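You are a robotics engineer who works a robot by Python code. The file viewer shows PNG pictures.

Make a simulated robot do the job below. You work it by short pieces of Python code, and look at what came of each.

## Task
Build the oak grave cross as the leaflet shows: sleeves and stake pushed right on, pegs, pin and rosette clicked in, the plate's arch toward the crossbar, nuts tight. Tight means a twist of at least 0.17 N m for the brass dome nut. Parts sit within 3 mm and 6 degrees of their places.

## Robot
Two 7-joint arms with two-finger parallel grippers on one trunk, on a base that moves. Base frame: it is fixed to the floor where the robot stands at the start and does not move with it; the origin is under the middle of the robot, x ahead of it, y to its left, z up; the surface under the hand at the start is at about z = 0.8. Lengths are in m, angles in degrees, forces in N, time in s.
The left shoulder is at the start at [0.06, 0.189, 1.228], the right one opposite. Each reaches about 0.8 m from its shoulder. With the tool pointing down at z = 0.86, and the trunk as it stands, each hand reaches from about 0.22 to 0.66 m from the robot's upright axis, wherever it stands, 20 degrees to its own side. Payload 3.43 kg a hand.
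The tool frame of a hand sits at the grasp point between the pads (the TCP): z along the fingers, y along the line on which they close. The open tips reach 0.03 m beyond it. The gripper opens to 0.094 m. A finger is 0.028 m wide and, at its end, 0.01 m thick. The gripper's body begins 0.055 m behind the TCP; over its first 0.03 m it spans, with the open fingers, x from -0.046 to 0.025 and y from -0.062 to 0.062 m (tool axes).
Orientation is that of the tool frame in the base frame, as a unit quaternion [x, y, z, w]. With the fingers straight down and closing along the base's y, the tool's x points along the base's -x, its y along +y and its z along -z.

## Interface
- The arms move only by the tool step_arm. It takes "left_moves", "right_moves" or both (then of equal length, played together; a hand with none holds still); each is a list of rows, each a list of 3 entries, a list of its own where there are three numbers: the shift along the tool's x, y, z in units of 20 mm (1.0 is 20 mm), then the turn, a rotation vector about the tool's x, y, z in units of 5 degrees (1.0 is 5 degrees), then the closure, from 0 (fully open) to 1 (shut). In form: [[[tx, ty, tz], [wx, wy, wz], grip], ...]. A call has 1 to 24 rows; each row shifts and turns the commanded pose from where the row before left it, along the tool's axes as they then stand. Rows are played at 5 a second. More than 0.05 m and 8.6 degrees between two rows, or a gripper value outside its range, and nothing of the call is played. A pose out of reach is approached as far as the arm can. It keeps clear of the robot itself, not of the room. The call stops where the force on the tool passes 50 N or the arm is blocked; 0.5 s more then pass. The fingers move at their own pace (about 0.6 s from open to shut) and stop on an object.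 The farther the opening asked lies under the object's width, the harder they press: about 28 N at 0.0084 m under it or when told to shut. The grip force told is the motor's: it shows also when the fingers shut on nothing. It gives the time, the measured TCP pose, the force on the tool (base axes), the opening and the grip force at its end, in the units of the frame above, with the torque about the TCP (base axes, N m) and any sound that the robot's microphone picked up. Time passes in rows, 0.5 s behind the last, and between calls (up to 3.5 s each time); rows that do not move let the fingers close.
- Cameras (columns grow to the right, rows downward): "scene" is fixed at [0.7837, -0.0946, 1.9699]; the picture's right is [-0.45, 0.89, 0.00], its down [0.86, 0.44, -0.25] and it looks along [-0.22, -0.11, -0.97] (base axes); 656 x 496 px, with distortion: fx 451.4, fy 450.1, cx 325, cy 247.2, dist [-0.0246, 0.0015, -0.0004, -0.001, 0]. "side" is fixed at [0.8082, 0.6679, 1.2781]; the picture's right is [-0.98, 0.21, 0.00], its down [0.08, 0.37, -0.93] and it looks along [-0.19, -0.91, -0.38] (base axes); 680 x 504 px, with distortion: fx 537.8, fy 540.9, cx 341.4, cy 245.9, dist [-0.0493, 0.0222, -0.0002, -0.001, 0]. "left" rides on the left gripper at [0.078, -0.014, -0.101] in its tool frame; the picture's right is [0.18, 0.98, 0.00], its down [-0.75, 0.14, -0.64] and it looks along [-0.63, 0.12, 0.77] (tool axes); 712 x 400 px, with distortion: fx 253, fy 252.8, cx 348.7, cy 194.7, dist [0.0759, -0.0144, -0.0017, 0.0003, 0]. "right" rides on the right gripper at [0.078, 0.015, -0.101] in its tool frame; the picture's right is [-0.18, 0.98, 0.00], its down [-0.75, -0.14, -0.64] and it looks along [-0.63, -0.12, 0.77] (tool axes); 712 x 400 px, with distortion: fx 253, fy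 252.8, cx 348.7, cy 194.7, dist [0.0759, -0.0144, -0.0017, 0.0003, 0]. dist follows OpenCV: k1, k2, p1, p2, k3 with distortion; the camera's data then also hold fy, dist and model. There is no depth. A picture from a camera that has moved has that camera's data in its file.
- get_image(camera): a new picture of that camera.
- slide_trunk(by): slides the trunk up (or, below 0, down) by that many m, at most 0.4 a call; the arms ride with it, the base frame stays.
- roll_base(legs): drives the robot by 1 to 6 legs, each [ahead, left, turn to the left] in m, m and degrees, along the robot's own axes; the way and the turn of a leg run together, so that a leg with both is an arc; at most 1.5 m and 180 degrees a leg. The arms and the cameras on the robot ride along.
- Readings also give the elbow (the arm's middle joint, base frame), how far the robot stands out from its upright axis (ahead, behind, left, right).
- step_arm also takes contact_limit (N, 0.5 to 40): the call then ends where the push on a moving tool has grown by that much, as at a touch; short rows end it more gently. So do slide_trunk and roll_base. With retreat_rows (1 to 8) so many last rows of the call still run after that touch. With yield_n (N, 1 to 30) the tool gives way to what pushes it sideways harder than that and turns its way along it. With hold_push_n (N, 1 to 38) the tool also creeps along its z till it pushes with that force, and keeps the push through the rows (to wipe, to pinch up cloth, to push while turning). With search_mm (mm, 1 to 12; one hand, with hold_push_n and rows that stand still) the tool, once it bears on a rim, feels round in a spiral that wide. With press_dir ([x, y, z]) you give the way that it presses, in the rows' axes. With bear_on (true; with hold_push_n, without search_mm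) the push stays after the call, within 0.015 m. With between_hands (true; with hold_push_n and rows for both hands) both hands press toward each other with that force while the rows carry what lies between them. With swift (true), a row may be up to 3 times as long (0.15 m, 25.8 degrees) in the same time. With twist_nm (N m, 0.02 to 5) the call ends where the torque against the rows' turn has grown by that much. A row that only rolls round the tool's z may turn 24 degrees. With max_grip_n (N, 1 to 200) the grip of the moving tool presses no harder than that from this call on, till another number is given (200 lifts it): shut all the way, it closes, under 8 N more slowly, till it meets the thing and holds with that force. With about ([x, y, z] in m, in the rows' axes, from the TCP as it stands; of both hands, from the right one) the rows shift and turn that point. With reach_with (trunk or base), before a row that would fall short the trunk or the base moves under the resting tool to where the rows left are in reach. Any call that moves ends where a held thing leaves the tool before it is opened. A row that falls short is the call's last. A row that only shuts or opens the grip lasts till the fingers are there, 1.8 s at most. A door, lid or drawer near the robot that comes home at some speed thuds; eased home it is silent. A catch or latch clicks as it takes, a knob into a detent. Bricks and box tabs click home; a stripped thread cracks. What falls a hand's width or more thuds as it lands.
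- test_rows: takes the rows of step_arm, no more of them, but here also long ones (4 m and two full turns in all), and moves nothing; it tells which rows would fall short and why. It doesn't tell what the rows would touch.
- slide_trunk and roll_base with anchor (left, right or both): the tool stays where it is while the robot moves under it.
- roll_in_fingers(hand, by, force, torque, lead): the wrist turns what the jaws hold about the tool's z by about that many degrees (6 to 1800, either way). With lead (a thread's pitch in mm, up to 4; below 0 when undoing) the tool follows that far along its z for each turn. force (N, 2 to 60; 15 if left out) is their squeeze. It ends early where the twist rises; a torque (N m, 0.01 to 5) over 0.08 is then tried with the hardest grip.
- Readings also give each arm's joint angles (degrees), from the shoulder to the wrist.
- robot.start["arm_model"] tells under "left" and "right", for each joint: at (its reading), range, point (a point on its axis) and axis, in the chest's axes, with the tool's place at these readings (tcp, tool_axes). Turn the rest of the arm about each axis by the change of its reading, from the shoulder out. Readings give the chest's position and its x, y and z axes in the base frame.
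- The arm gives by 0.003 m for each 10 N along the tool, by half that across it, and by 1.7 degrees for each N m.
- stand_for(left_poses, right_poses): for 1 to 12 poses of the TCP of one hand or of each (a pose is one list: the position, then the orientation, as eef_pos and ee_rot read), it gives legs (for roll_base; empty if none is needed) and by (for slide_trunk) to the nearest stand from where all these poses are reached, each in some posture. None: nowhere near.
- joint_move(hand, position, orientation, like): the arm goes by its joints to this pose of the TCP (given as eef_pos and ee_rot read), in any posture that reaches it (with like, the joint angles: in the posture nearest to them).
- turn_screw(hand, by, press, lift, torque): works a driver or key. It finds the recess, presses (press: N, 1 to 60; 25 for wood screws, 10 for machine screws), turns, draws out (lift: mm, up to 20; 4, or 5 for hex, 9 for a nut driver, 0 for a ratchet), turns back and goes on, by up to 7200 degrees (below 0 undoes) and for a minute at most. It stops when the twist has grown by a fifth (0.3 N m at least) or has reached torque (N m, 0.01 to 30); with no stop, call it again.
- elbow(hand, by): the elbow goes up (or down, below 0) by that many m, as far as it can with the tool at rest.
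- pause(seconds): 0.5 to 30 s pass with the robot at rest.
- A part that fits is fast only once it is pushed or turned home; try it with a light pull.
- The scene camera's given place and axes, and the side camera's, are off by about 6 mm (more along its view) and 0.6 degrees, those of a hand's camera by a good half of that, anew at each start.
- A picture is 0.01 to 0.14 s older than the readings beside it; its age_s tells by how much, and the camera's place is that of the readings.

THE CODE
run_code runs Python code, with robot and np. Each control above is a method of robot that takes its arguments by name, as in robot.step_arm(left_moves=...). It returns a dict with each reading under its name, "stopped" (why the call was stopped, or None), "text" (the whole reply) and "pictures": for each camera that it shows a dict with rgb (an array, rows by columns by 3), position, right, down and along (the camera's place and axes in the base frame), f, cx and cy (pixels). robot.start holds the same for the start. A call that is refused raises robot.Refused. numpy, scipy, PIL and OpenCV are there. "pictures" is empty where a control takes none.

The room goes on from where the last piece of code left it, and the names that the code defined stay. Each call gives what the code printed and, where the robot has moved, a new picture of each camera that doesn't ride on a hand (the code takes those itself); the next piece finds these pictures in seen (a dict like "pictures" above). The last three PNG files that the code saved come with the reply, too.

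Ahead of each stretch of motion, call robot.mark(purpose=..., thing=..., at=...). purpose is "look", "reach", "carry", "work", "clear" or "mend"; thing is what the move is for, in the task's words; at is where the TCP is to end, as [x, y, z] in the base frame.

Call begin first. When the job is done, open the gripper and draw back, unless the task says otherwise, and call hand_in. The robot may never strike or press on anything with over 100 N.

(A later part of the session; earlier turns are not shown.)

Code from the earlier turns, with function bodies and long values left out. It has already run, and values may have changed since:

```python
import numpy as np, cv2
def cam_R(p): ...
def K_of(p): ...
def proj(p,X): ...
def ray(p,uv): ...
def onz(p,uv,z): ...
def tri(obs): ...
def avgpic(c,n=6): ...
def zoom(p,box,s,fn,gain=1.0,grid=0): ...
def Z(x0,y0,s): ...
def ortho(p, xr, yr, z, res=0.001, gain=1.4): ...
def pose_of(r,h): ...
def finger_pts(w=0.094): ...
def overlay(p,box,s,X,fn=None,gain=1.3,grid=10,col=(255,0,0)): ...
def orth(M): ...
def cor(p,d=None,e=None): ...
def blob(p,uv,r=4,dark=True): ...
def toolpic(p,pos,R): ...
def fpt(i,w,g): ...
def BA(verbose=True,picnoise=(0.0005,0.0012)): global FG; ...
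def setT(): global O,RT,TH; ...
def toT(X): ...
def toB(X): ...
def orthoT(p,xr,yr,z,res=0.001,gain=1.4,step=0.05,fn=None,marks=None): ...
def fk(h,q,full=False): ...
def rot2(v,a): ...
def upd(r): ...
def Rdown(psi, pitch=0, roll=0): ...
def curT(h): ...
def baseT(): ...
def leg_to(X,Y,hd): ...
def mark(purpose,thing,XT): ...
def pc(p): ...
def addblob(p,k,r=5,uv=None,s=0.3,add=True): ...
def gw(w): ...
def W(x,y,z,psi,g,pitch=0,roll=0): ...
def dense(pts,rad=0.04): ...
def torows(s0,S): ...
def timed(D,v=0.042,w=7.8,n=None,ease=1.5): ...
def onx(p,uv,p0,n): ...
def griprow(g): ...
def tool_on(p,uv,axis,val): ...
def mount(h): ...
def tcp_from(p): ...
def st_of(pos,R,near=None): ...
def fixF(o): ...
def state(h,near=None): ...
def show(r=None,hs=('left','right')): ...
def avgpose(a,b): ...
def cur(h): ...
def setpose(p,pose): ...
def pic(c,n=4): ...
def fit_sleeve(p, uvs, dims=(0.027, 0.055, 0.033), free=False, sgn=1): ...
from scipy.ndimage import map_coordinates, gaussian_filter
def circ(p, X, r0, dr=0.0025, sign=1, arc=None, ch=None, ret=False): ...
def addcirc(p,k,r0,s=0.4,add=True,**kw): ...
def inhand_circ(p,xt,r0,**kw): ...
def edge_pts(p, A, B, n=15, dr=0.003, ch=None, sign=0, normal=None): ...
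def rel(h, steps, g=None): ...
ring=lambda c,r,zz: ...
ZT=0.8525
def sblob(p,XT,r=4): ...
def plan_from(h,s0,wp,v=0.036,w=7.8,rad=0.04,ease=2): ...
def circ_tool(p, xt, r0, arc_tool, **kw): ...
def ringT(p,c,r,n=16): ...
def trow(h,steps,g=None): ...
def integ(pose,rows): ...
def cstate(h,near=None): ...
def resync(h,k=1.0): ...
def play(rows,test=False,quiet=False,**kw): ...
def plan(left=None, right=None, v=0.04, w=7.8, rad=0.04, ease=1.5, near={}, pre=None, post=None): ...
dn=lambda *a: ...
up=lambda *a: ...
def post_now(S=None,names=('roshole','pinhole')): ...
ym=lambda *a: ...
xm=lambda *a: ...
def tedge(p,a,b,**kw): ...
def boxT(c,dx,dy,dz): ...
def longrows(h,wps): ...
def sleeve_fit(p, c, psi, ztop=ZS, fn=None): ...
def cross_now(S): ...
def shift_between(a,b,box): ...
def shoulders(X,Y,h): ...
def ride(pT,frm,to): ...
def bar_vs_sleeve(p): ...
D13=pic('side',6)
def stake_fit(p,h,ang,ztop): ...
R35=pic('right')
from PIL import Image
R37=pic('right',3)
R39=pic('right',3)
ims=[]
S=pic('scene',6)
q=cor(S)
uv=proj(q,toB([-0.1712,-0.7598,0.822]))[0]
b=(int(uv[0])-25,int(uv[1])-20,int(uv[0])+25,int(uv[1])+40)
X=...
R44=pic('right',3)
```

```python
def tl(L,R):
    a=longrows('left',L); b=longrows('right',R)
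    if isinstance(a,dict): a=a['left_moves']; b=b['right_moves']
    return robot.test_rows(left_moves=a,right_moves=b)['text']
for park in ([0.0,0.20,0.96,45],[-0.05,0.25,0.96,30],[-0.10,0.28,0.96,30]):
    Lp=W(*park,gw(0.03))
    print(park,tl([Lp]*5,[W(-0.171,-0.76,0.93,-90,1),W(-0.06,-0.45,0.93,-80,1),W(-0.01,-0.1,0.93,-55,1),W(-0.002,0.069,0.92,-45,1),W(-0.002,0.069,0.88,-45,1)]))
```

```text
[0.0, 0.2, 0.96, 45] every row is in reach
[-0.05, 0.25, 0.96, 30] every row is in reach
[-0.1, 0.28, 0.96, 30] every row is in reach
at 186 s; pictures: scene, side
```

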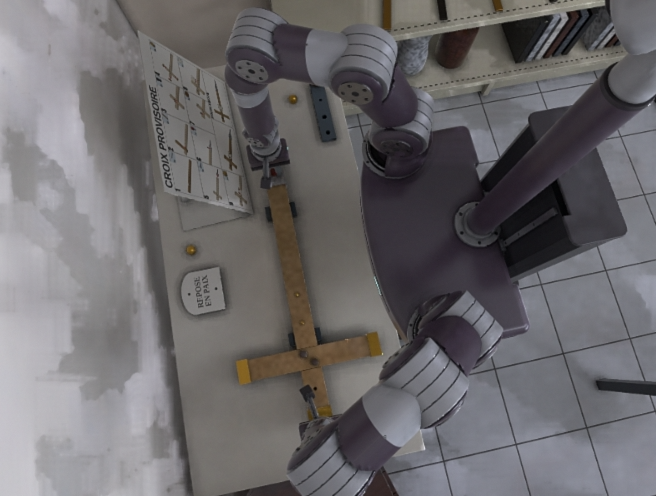

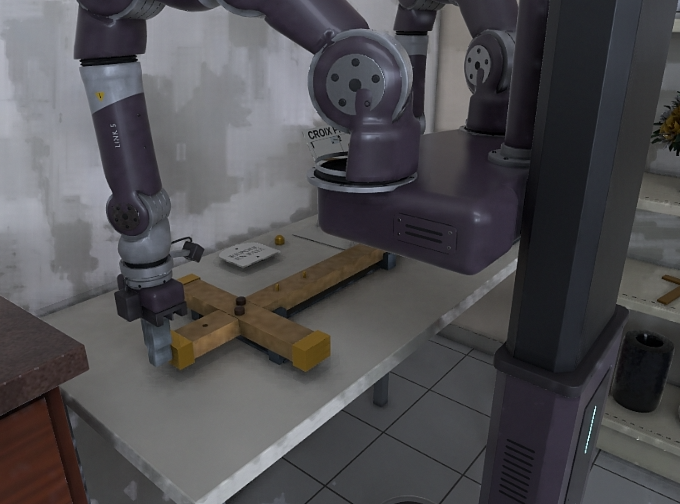

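```python
ROS=np.array([-0.1712,-0.7600,0.849])
mark('clear','red pin',[-0.002,-0.487,0.905])
r=play({'right_moves':trow('right',[(0,0,0.0015)],1)['right_moves']+[griprow(gw(0.054))]},quiet=True)
resync('right'); resync('left')
mark('reach','rosette',ROS+[0,0,0.025])
g=gw(0.054)
rows=plan(right=[W(-0.002,-0.487,0.925,-90,g),W(-0.155,-0.735,0.915,-90,g),W(ROS[0],ROS[1],0.874,-90,g)],
          left=[W(-0.003,0.165,0.915,90,gw(0.03)),W(-0.02,0.26,0.96,0,gw(0.03))],rad=0.03,
          pre={'right':up(4,8),'left':[np.array([0,0.003,0]),np.array([0,0.004,0.003])]},post={'right':dn(4,2)})
for i in range(4): rows['left_moves'][i][2]=1.0
print(len(rows['right_moves']))
r=play(rows)
R45=pic('right',4)
X=[toB([ROS[0]+0.018*np.cos(t),ROS[1]+0.018*np.sin(t),z]) for t in np.linspace(0,6.28,24,endpoint=False) for z in (0.826,0.8185)]
overlay(cor(R45),(290,85,410,185),8,X,'c.png',1.3,10,(0,255,0));
```

```text
16
left meas-cmd [ 0.8 -0.3 -0.4]
right meas-cmd [-1.2  1.5 -1. ]
t 190.9 stopped: None
left [-19.2 259.7 959.6   0.2   0.    0. ] F [-0.4  0.3  0. ] M [ 0.   -0.01  0.03] w 0.0302 gf 0.1 q [46.4, 32.0, 26.5, 105.0, 0.2, 16.6, -46.4]
right [-172.4 -758.5  873.   -90.1    0.    -0. ] F [-0.2 -0.6  1.2] M [-0.02  0.    0.01] w 0.0538 gf 0.1 q [77.2, 49.3, 30.5, 81.9, 0.0, 18.4, 12.9]
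base [-0.322 -0.181  0.224] chest z 1.2261
at 191 s; pictures: scene, side, c.png
```

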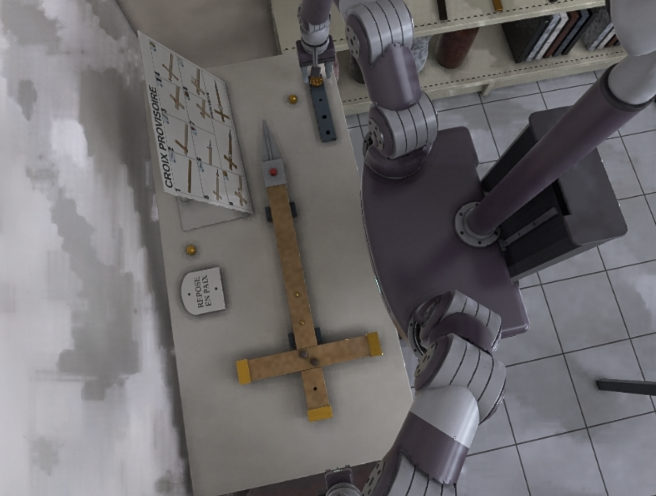

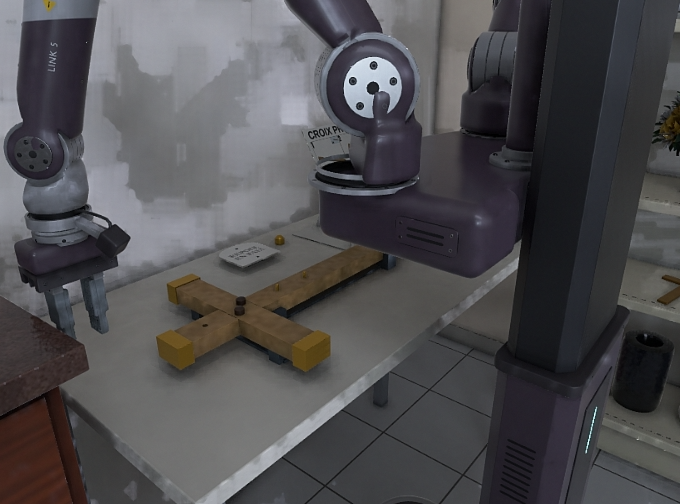

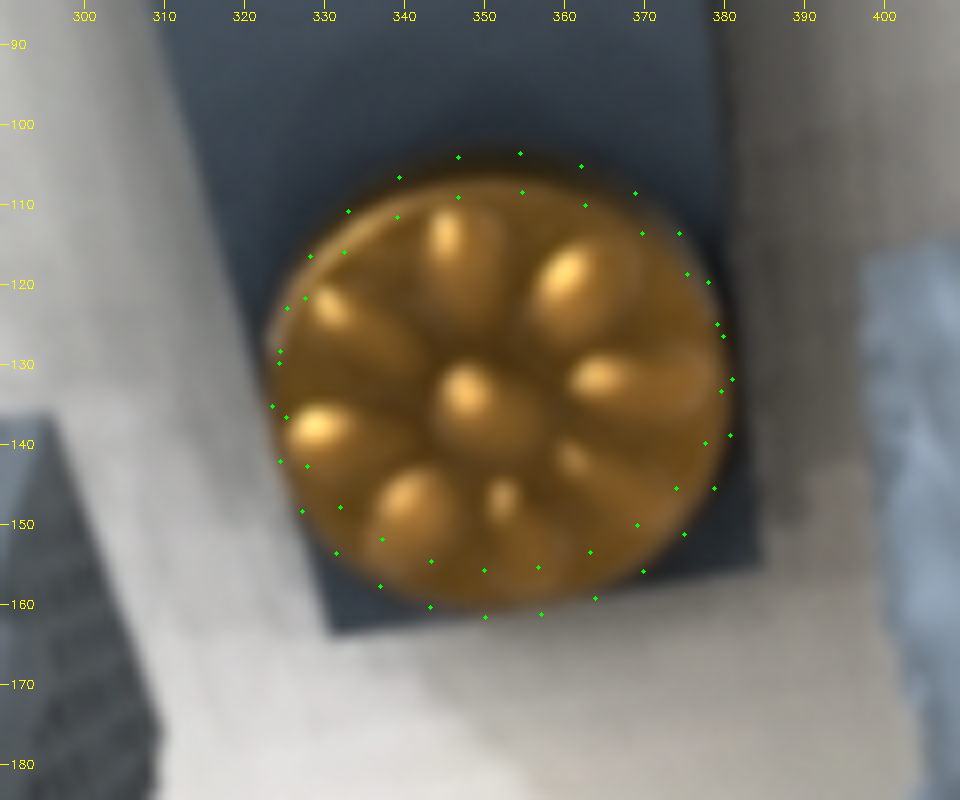

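```python
mark('reach','rosette',ROS)
r=play(rel('right',[(0.0005,-0.0005,-0.009),(0.0003,-0.0003,-0.009),(0,0,-0.0045),(0,0,-0.0018)]))
R46=pic('right',4)
overlay(cor(R46),(280,95,420,205),7,ringT(R46,[0,0,0.023],0.018,24)+ringT(R46,[0,0,0.0305],0.018,24),'c.png',1.3,10,(0,255,0));
```

```text
right meas-cmd [ 0.2  0.1 -1.8]
t 192.0 stopped: None
right [-170.4 -760.4  847.7  -90.1    0.1    0. ] F [0.7 0.3 0.3] M [ 0.02  0.01 -0.02] w 0.0538 gf 0.0 q [77.1, 53.8, 30.5, 78.5, 0.0, 17.3, 13.0]
base [-0.322 -0.181  0.224] chest z 1.2261
at 192 s; pictures: scene, side, c.png
```

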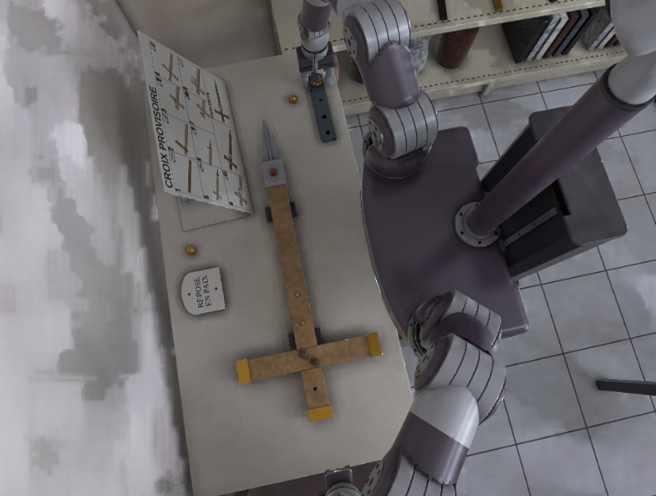

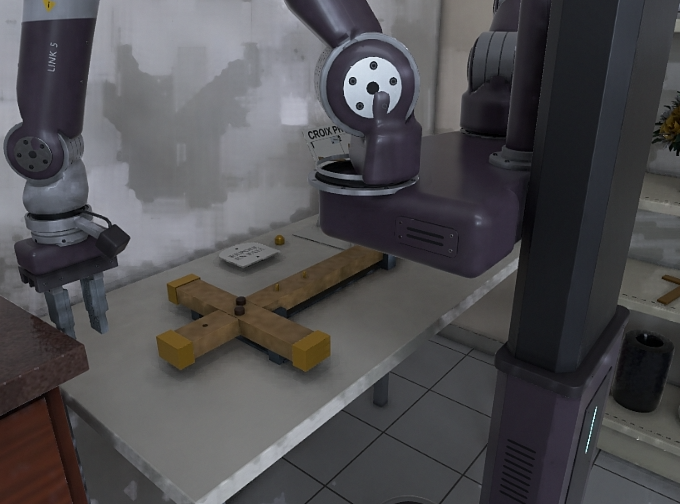

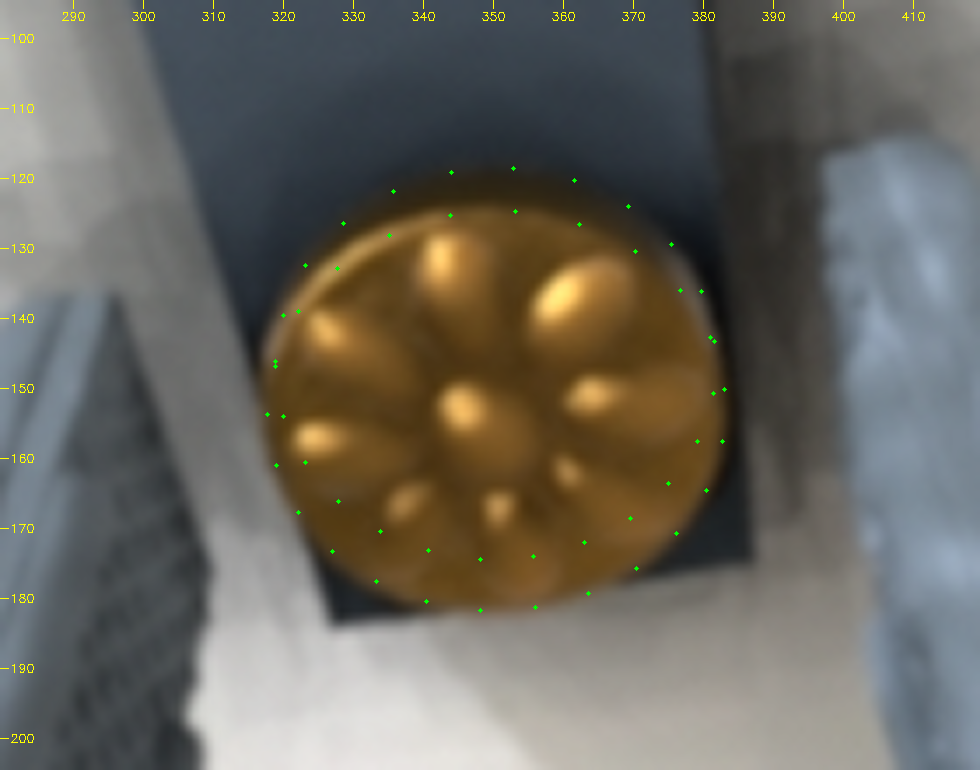

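```python
r=play({'right_moves':trow('right',[(0.0003,-0.0002,-0.0007)])['right_moves']+[griprow(1)]})
R47=pic('right',3)
mark('carry','rosette',[-0.002,0.069,0.912])
r=play(rel('right',[(0,0,0.002),(0,0,0.004),(0,0,0.007),(0,0,0.010),(0,0,0.010)]))
R48=pic('right',3)
ims=[overlay(cor(p_),(290,85,410,195),6,ringT(p_,[0,0,0.023],0.018,24)+ringT(p_,[0,0,0.0305],0.018,24),None,1.4,10,(0,255,0)) for p_ in (R47,R48)]
Image.fromarray(np.hstack(ims)).save('c.png')
```

```text
right meas-cmd [-1.5  0.9 -0.1]
t 193.1 stopped: None
right [-172.3 -759.3  849.7  -90.1    0.1   -0.3] F [0.6 0.1 0. ] M [ 0.01 -0.01 -0.01] w 0.035 gf 27.9 q [77.5, 53.3, 30.7, 79.0, 1.4, 16.9, 11.4]
base [-0.322 -0.181  0.224] chest z 1.2261
right meas-cmd [ 0.4 -0.5 -0. ]
t 194.6 stopped: None
right [-170.6 -760.5  882.8  -90.1   -0.    -0.3] F [ 0.5 -0.7 -0.6] M [-0.01 -0.   -0.01] w 0.035 gf 28.3 q [77.3, 47.7, 30.4, 82.6, 1.2, 19.2, 11.7]
base [-0.322 -0.181  0.224] chest z 1.2261
at 195 s; pictures: scene, side, c.png
```

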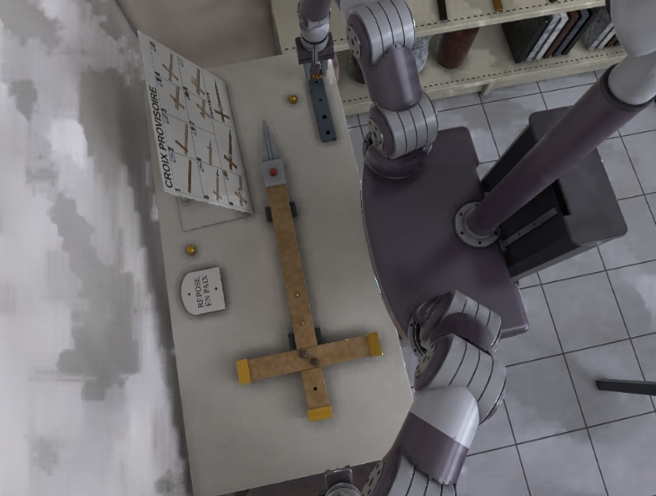

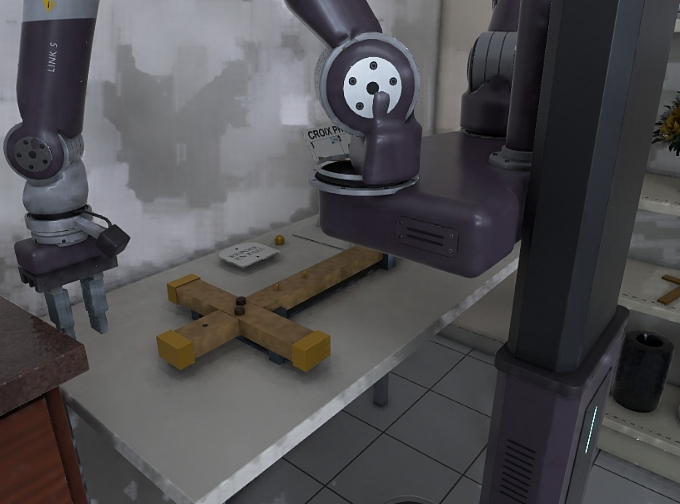

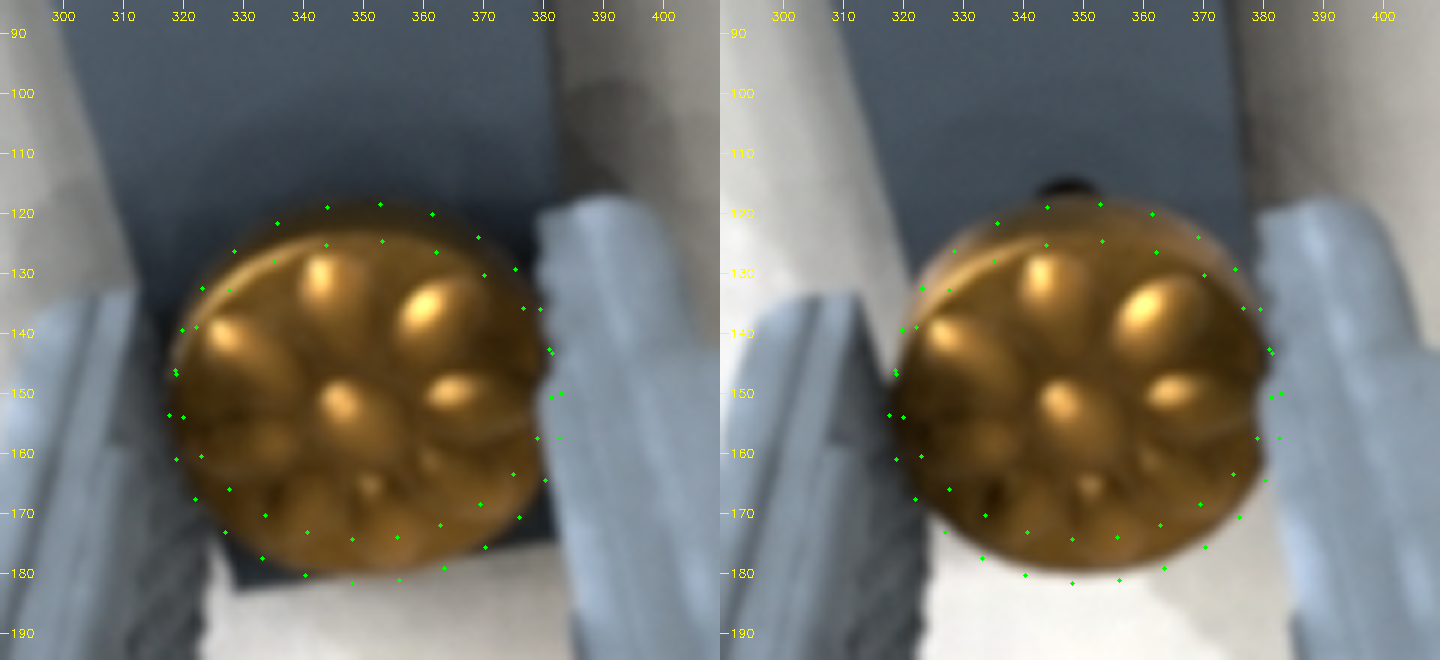

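```python
mark('carry','rosette',[-0.002,0.069,0.930])
resync('right',0.5)
rows=plan(right=[W(-0.14,-0.72,0.935,-88,1),W(-0.01,-0.45,0.945,-75,1),W(-0.002,0.05,0.945,-45,1),W(-0.002,0.069,0.930,-45,1)],rad=0.08,v=0.045,post={'right':dn(3,1.5)})
play(rows,test=True)
r=play(rows)
R49=pic('right',4); L19=pic('left',4)
dz=R49['tcp'][0][2]-ZT
c,rad,e=inhand_circ(R49,[0,0,dz],0.0044,dr=0.003); print(c.round(4),rad,e)
overlay(cor(R49),(280,70,420,195),7,ringT(R49,c,0.0044,24),'c.png',1.3,10,(0,255,0));
Image.fromarray(np.clip(L19['rgb'],0,255).astype(np.uint8)).resize((1424,800),Image.LANCZOS).save('l.png')
```

```text
24 rows: every row is in reach
right meas-cmd [-0.8 -0.3 -0.1]
t 200.5 stopped: None
right [ -2.8  68.7 929.9 -45.1   0.    0.1] F [-0.3  0.3 -0.5] M [-0.01 -0.01  0.01] w 0.035 gf 28.0 q [-59.3, 57.3, 19.7, 60.4, 0.1, 42.6, 104.4]
base [-0.322 -0.181  0.224] chest z 1.2232
[0.001  0.0017 0.0774] 0.0033541019707143253 0.0002674196142002569
at 201 s; pictures: scene, side, c.png, l.png
```

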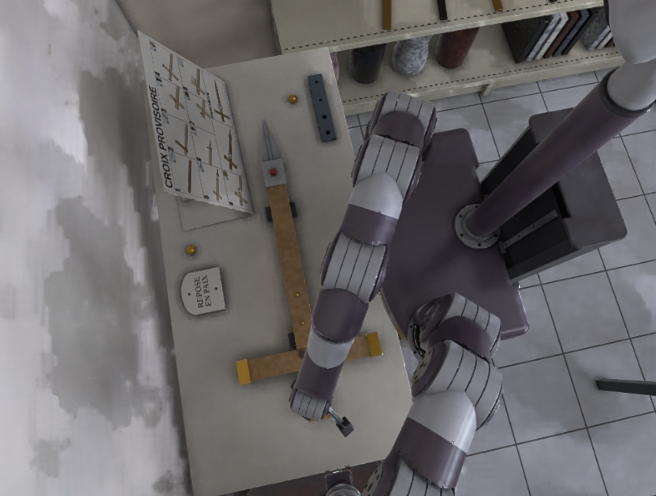

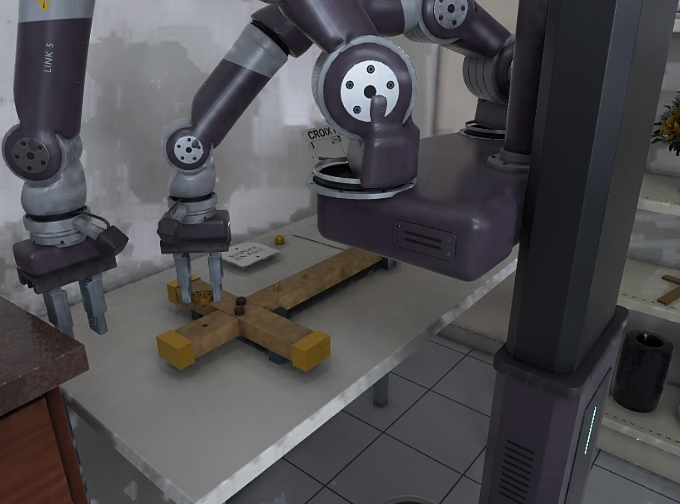

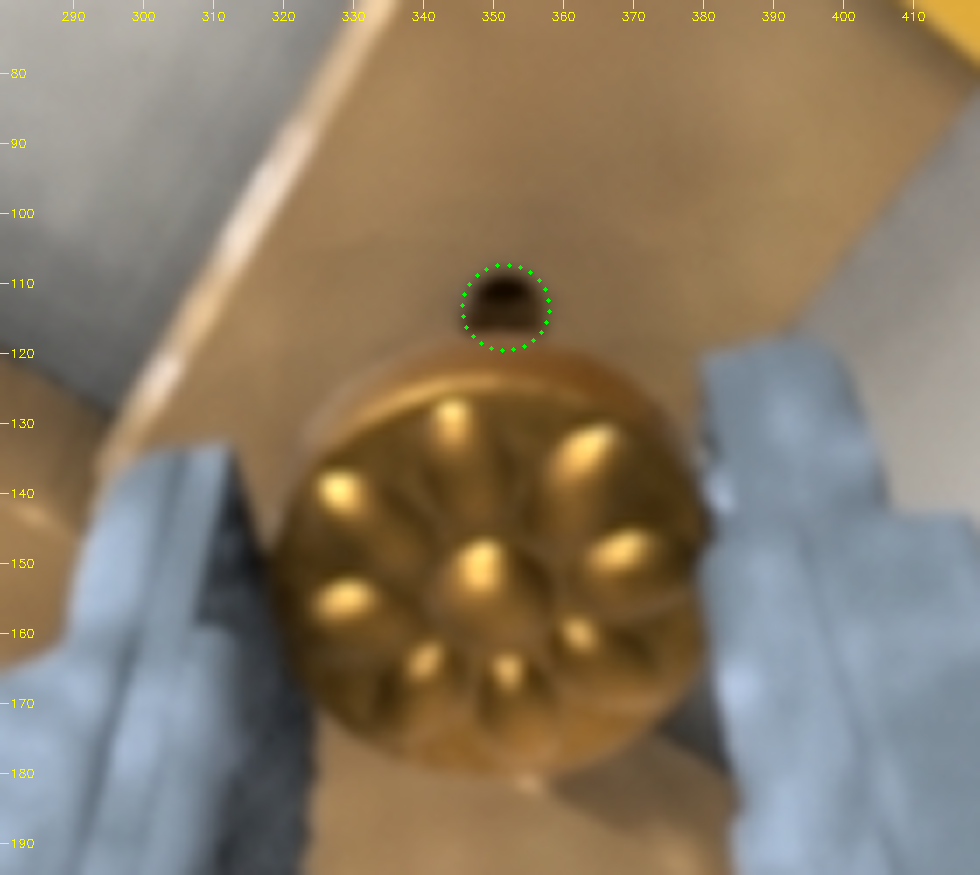

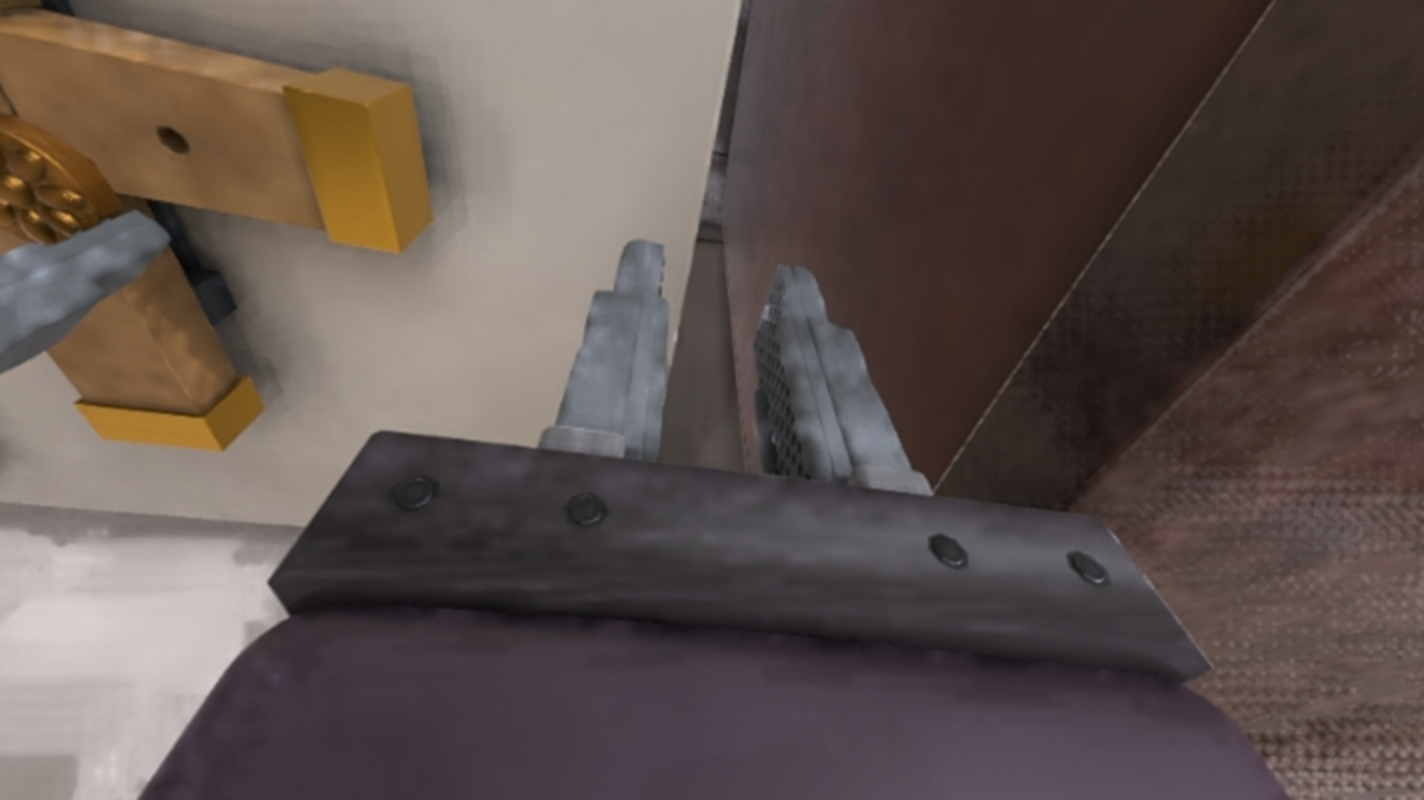

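```python
c,rad,e=circ_tool(R49,[0.0005,0.0017,dz],0.004,(65,295),dr=0.002); print('hole',c.round(4),rad,e)
HOLE49=c
cr,radr,er=circ_tool(R48,[0.0004,0,0.024],0.018,(-65,65),dr=0.002,sign=-1,ch=[1,0,-1]); print('rosette top',cr.round(4),radr,er)
cr,radr,er=circ_tool(R48,[0.0004,0,0.031],0.018,(125,235),dr=0.002,sign=-1,ch=[1,0,-1]); print('rosette bottom',cr.round(4),radr,er)
D=pic('side',8); q=cor(D)
uv=proj(q,toB([-0.002,0.069,0.88]))[0]; b=(int(uv[0])-35,int(uv[1])-30,int(uv[0])+35,int(uv[1])+25)
pos,R=R49['tcp']
X=[pos+R@np.array([0,0,z]) for z in (0.024,0.031,0.040,0.045,0.05,dz)]
overlay(q,b,14,X,'c.png',1.6,10,(0,255,0));
a=pic('right',4)
Image.fromarray(np.clip(R49['rgb'],0,255).astype(np.uint8)).resize((1424,800),Image.LANCZOS).save('l.png')
```

```text
hole [0.0003 0.0015 0.0774] 0.0039313885065460265 0.00011925556181040155
rosette top [0.0003 0.0002 0.024 ] 0.01759858624769939 0.00010102724407622977
rosette bottom [0.0012 0.0003 0.031 ] 0.017105525770168516 0.0001921883212612236
at 201 s; pictures: c.png, l.png
```

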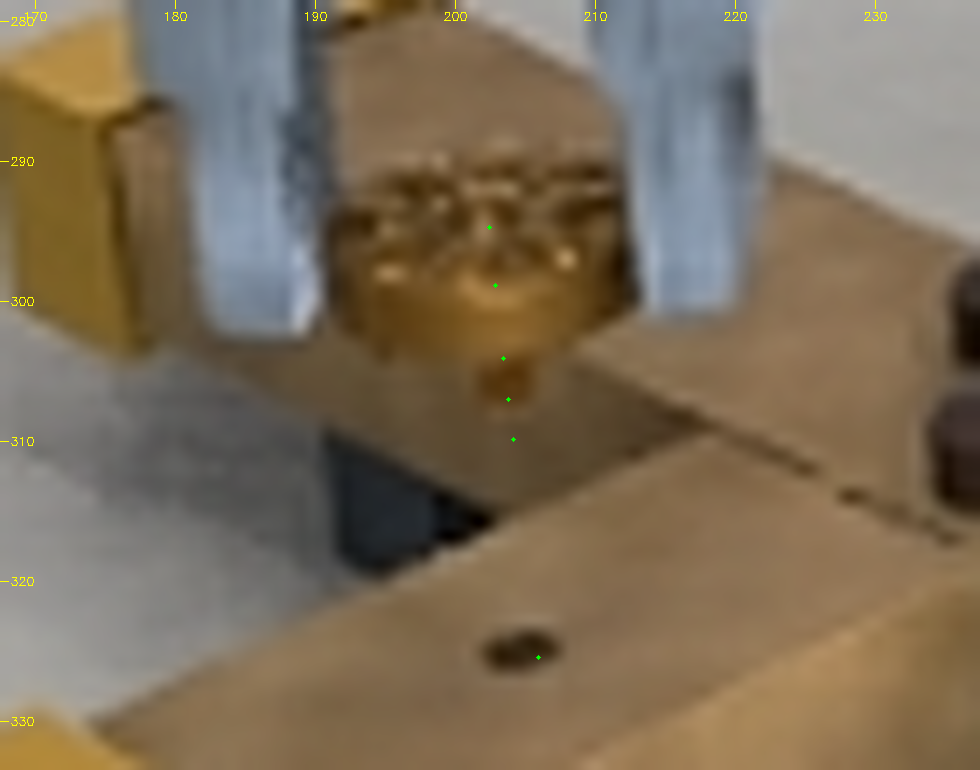

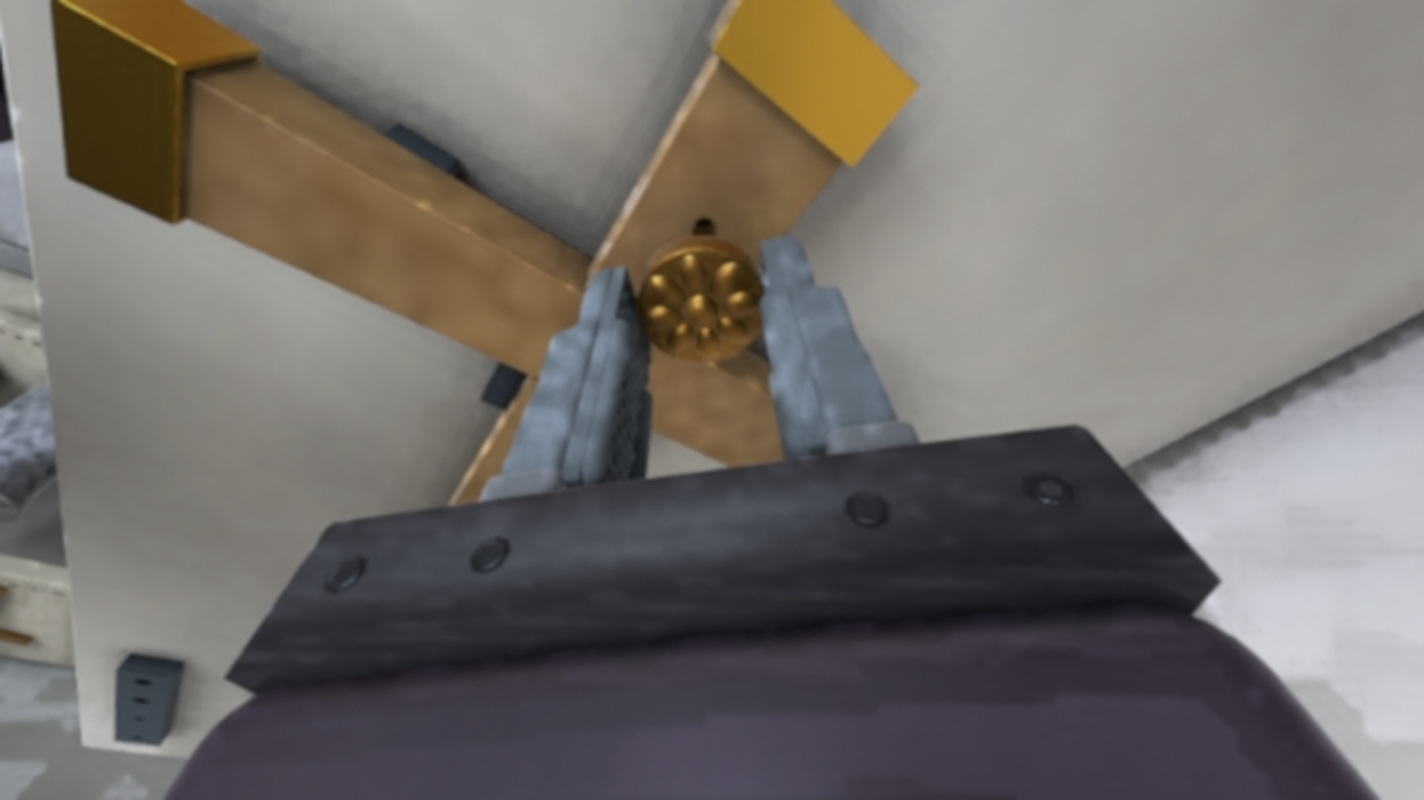

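```python
mark('carry','rosette',[-0.002,0.070,0.902])
r=play(trow('right',[(0,0.0006,0.008),(0,0.0005,0.010),(0,0.0002,0.007),(0,0,0.003)]))
R50=pic('right',4)
def ortho_tool(p,dz,xr,yr,res=0.0004):
    pos,R=p['tcp']; xs=np.arange(xr[1],xr[0],-res); ys=np.arange(yr[0],yr[1],res)
    G=np.array([[x,y,dz] for x in xs for y in ys]); uv=proj(cor(p),pos+G@R.T)
    im=np.stack([map_coordinates(p['rgb'][:,:,k].astype(float),[uv[:,1],uv[:,0]],order=1) for k in range(3)],-1).reshape(len(xs),len(ys),3)
    return im
dz2=R50['tcp'][0][2]-ZT
A=ortho_tool(R49,dz+0.0005-0.001,(-0.01,0.07),(-0.04,0.07)); B=ortho_tool(R50,dz2+0.0005-0.001,(-0.01,0.07),(-0.04,0.07))
Image.fromarray(np.clip(np.hstack([A,B])*1.2,0,255).astype(np.uint8)).resize((A.shape[1]*6,A.shape[0]*3),Image.LANCZOS).save('l.png')
D=pic('side',8); q=cor(D); pos,R=R50['tcp']
overlay(q,(180,300,230,335),20,[pos+R@np.array([0,0,z]) for z in (0.024,0.031,0.045,dz2)],'c.png',1.6,10,(0,255,0));
```

```text
right meas-cmd [0.2 1.3 0.8]
t 201.6 stopped: None
right [ -1.1  71.2 902.8 -45.1   0.    0. ] F [ 0.1 -0.3 -0.4] M [-0.   -0.02  0.01] w 0.035 gf 28.2 q [-59.4, 61.8, 19.5, 57.4, 0.1, 41.3, 104.4]
base [-0.322 -0.181  0.224] chest z 1.2232
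at 202 s; pictures: scene, side, l.png, c.png
```

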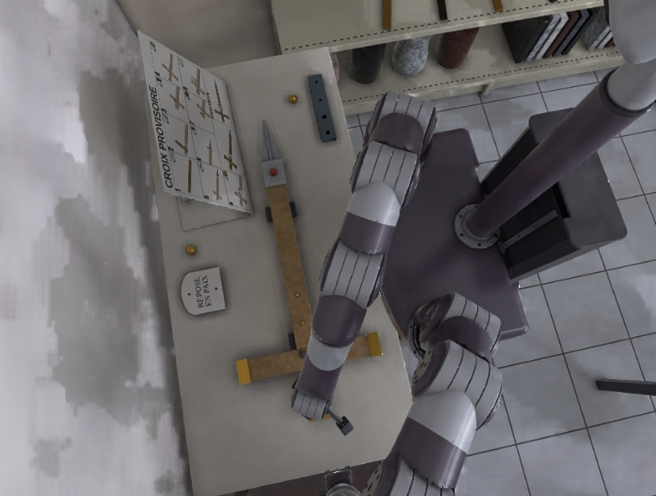

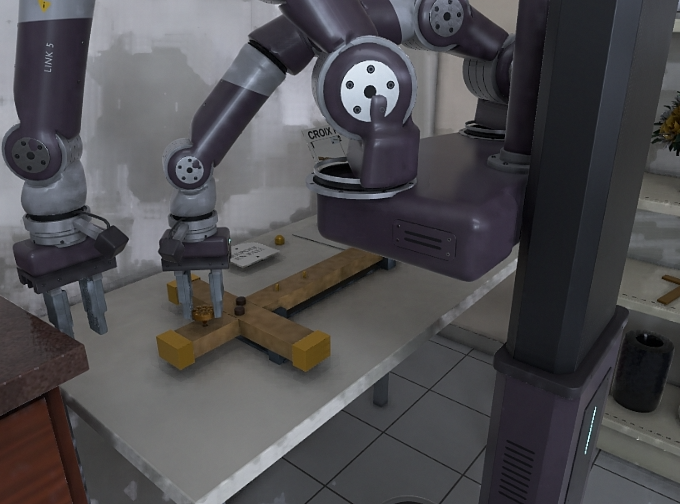

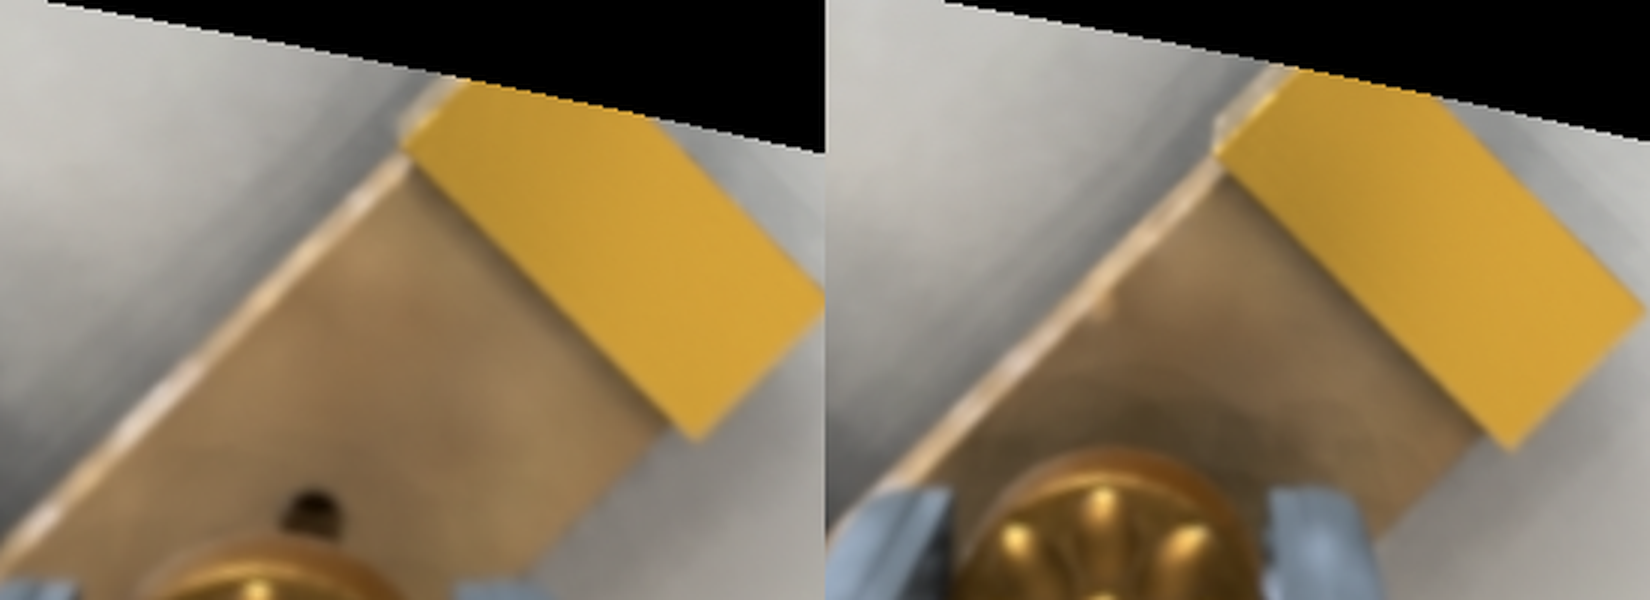

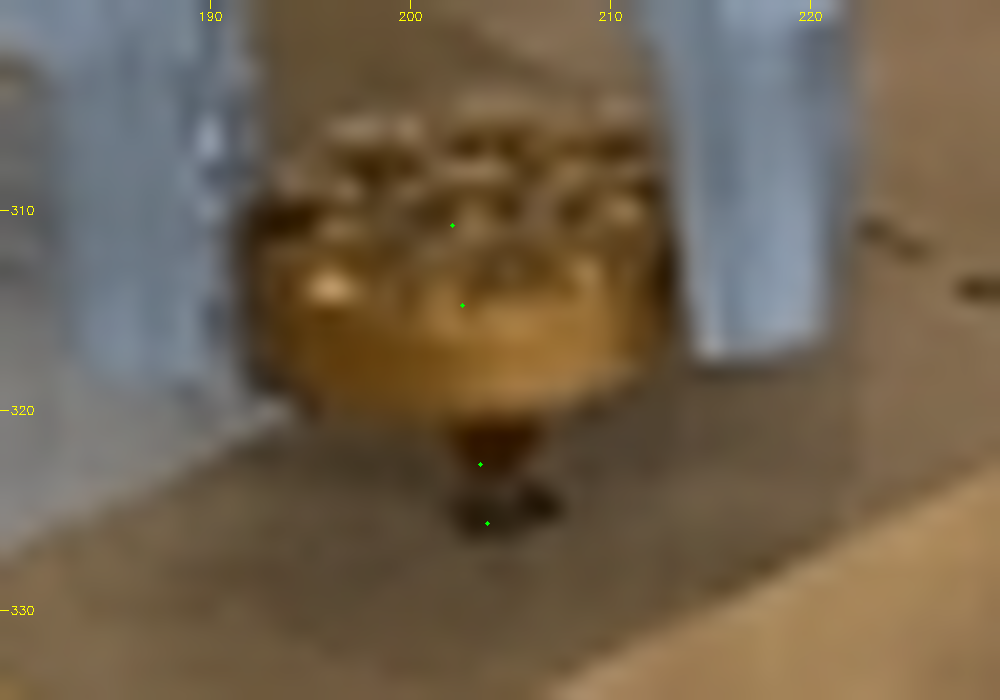

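```python
mark('work','rosette',[-0.001,0.070,0.8835])
r=play(trow('right',[(-0.0008,0,0.002)]+[(0,0,0.002)]*9),contact_limit=5)
R51=pic('right',3)
D=pic('side',8); q=cor(D); pos,R=R51['tcp']
a=overlay(q,(180,300,230,340),16,[pos+R@np.array([0,0,z]) for z in (0.024,0.031,0.045)],None,1.6,10,(0,255,0))
b=overlay(cor(R51),(295,100,405,188),8,ringT(R51,[0.0003,0.0002,0.024],0.018,24),None,1.3,10,(0,255,0))
Image.fromarray(np.hstack([a,b[:640]])).save('c.png')
```

```text
t 204.3 stopped: stopped in row 10 (right hand): the force on the tool changed by as much as was asked; the commanded pose now lies on the row's line, as far along as the tool got
   ['heard: snap', "stopped in row 10 (right hand): the force on the tool changed by as much as was asked; the commanded pose now lies on the row's line, as far along as the tool got"]
right [ -1.4  70.  884.9 -45.1  -0.1   0.1] F [ 2.2 -2.  -0.2] M [ 0.02 -0.04  0.  ] w 0.035 gf 28.3 q [-59.4, 64.6, 19.4, 55.7, -0.1, 40.3, 104.5]
base [-0.322 -0.181  0.224] chest z 1.2231
at 204 s; pictures: scene, side, c.png
```

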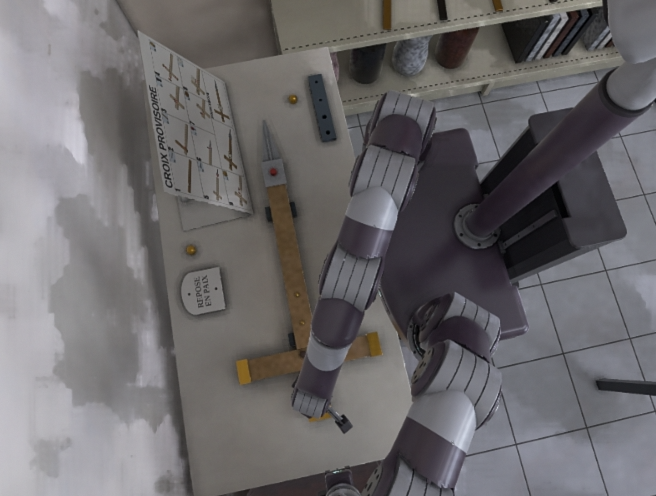

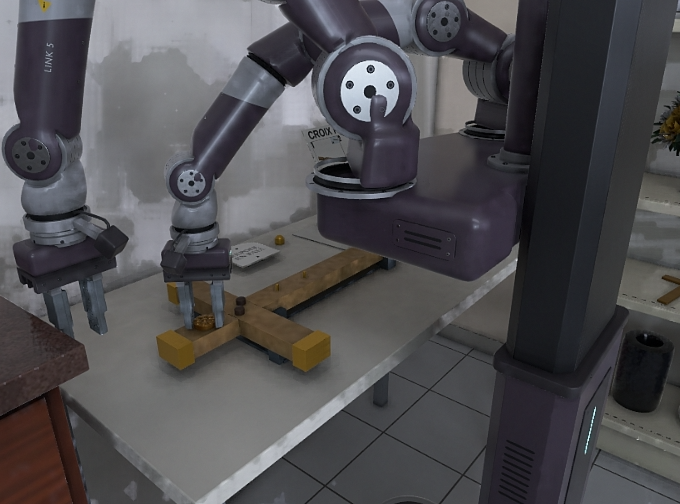

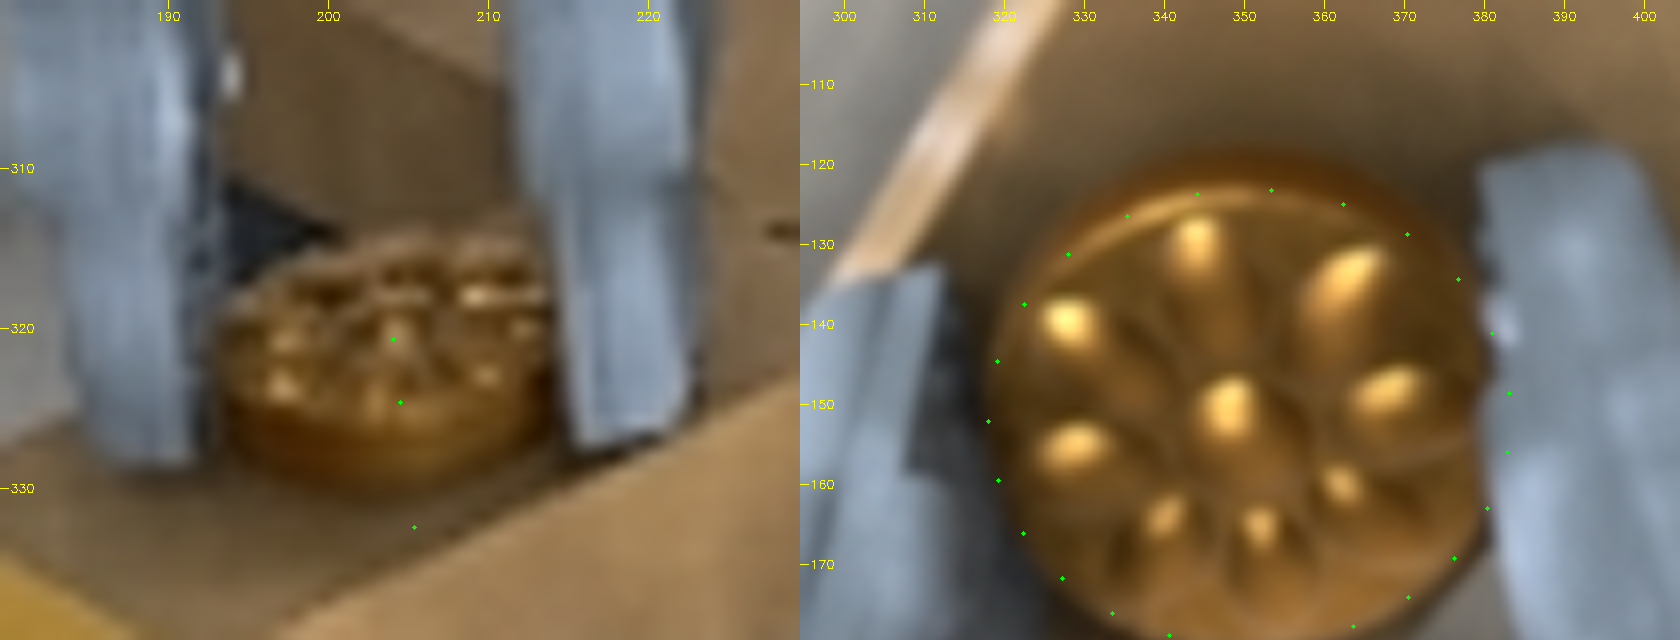

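```python
r=play(trow('right',[(0.0003,0,0.002),(0.0003,0,0.0015),(0,0,0)]))
R52=pic('right',3)
r=play(trow('right',[(0,0,-0.003),(0,0,-0.0013),(0,0,0),(0,0,0)]))
R53=pic('right',3)
print(shift_between(R51,R52,(330,0,450,100)),shift_between(R51,R53,(330,0,450,100)),shift_between(R51,R53,(330,130,370,170)))
```

```text
right meas-cmd [ 0.4 -0.4  3.5]
t 204.9 stopped: None
right [ -1.4  70.  884.9 -45.1  -0.1  -0. ] F [ 0.3 -3.   7.9] M [-0.07 -0.04  0.  ] w 0.035 gf 27.9 q [-59.3, 64.9, 19.2, 55.3, -0.1, 40.5, 104.5]
base [-0.322 -0.181  0.224] chest z 1.2234
right meas-cmd [ 0.4 -0.4 -0.8]
t 205.8 stopped: None
right [ -1.4  70.  884.9 -45.1  -0.    0.1] F [ 0.4 -0.6 -5.7] M [ 0.02 -0.08  0.01] w 0.035 gf 28.3 q [-59.3, 64.4, 19.5, 55.8, -0.1, 40.2, 104.5]
base [-0.322 -0.181  0.224] chest z 1.2227
(array([0.06, 0.05], dtype=float32), 0.993) (array([0.06, 0.  ], dtype=float32), 0.998) (array([ 0.02, -0.06], dtype=float32), 0.995)
at 206 s; pictures: scene, side
```

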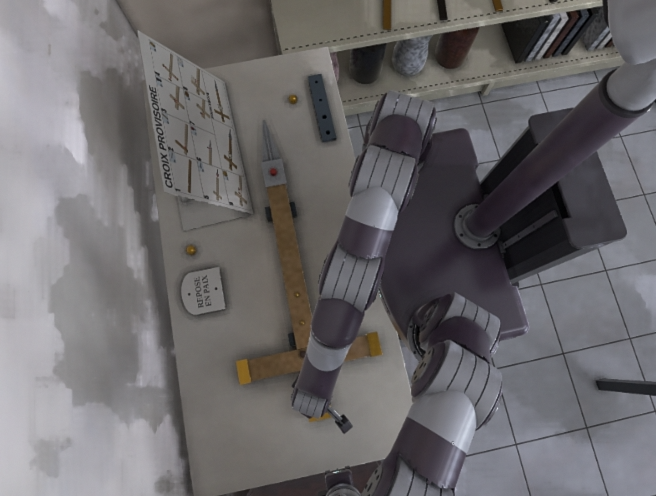

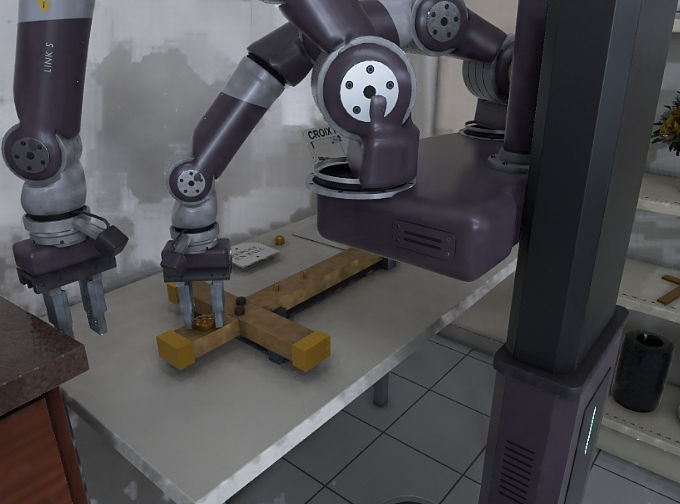

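```python
Xp=toB([0.235,-0.221,0.819])
for nm,p_ in [(k,v) for k,v in globals().items() if isinstance(v,dict) and 'rgb' in v and k[0] in 'RL' and k[1:].isdigit()]:
    q=cor(p_); d=Xp-np.array(q['position'])
    if d@np.array(q['along'])>0.02:
        uv=proj(q,Xp)[0]
        if 10<uv[0]<700 and 10<uv[1]<390 and (uv[1]<230 or uv[0]<130 or uv[0]>610): print(nm,uv.round(0),np.linalg.norm(d).round(2),np.degrees(np.arcsin(-d[2]/np.linalg.norm(d))).round(0))
zoom(D13,(205,228,295,282),12,'z1.png',gain=1.3)
S=pic('scene',8)
zoom(S,(165,235,245,325),10,'z2.png',gain=1.3);
```

```text
L1 [137. 173.] 0.56 40.0
L2 [205. 230.] 0.3 36.0
R20 [280. 183.] 0.44 17.0
R25 [110. 147.] 0.32 38.0
R26 [ 90. 220.] 0.3 27.0
R27 [126. 242.] 0.31 25.0
R31 [439.  81.] 0.23 66.0
at 206 s; pictures: z1.png, z2.png
```

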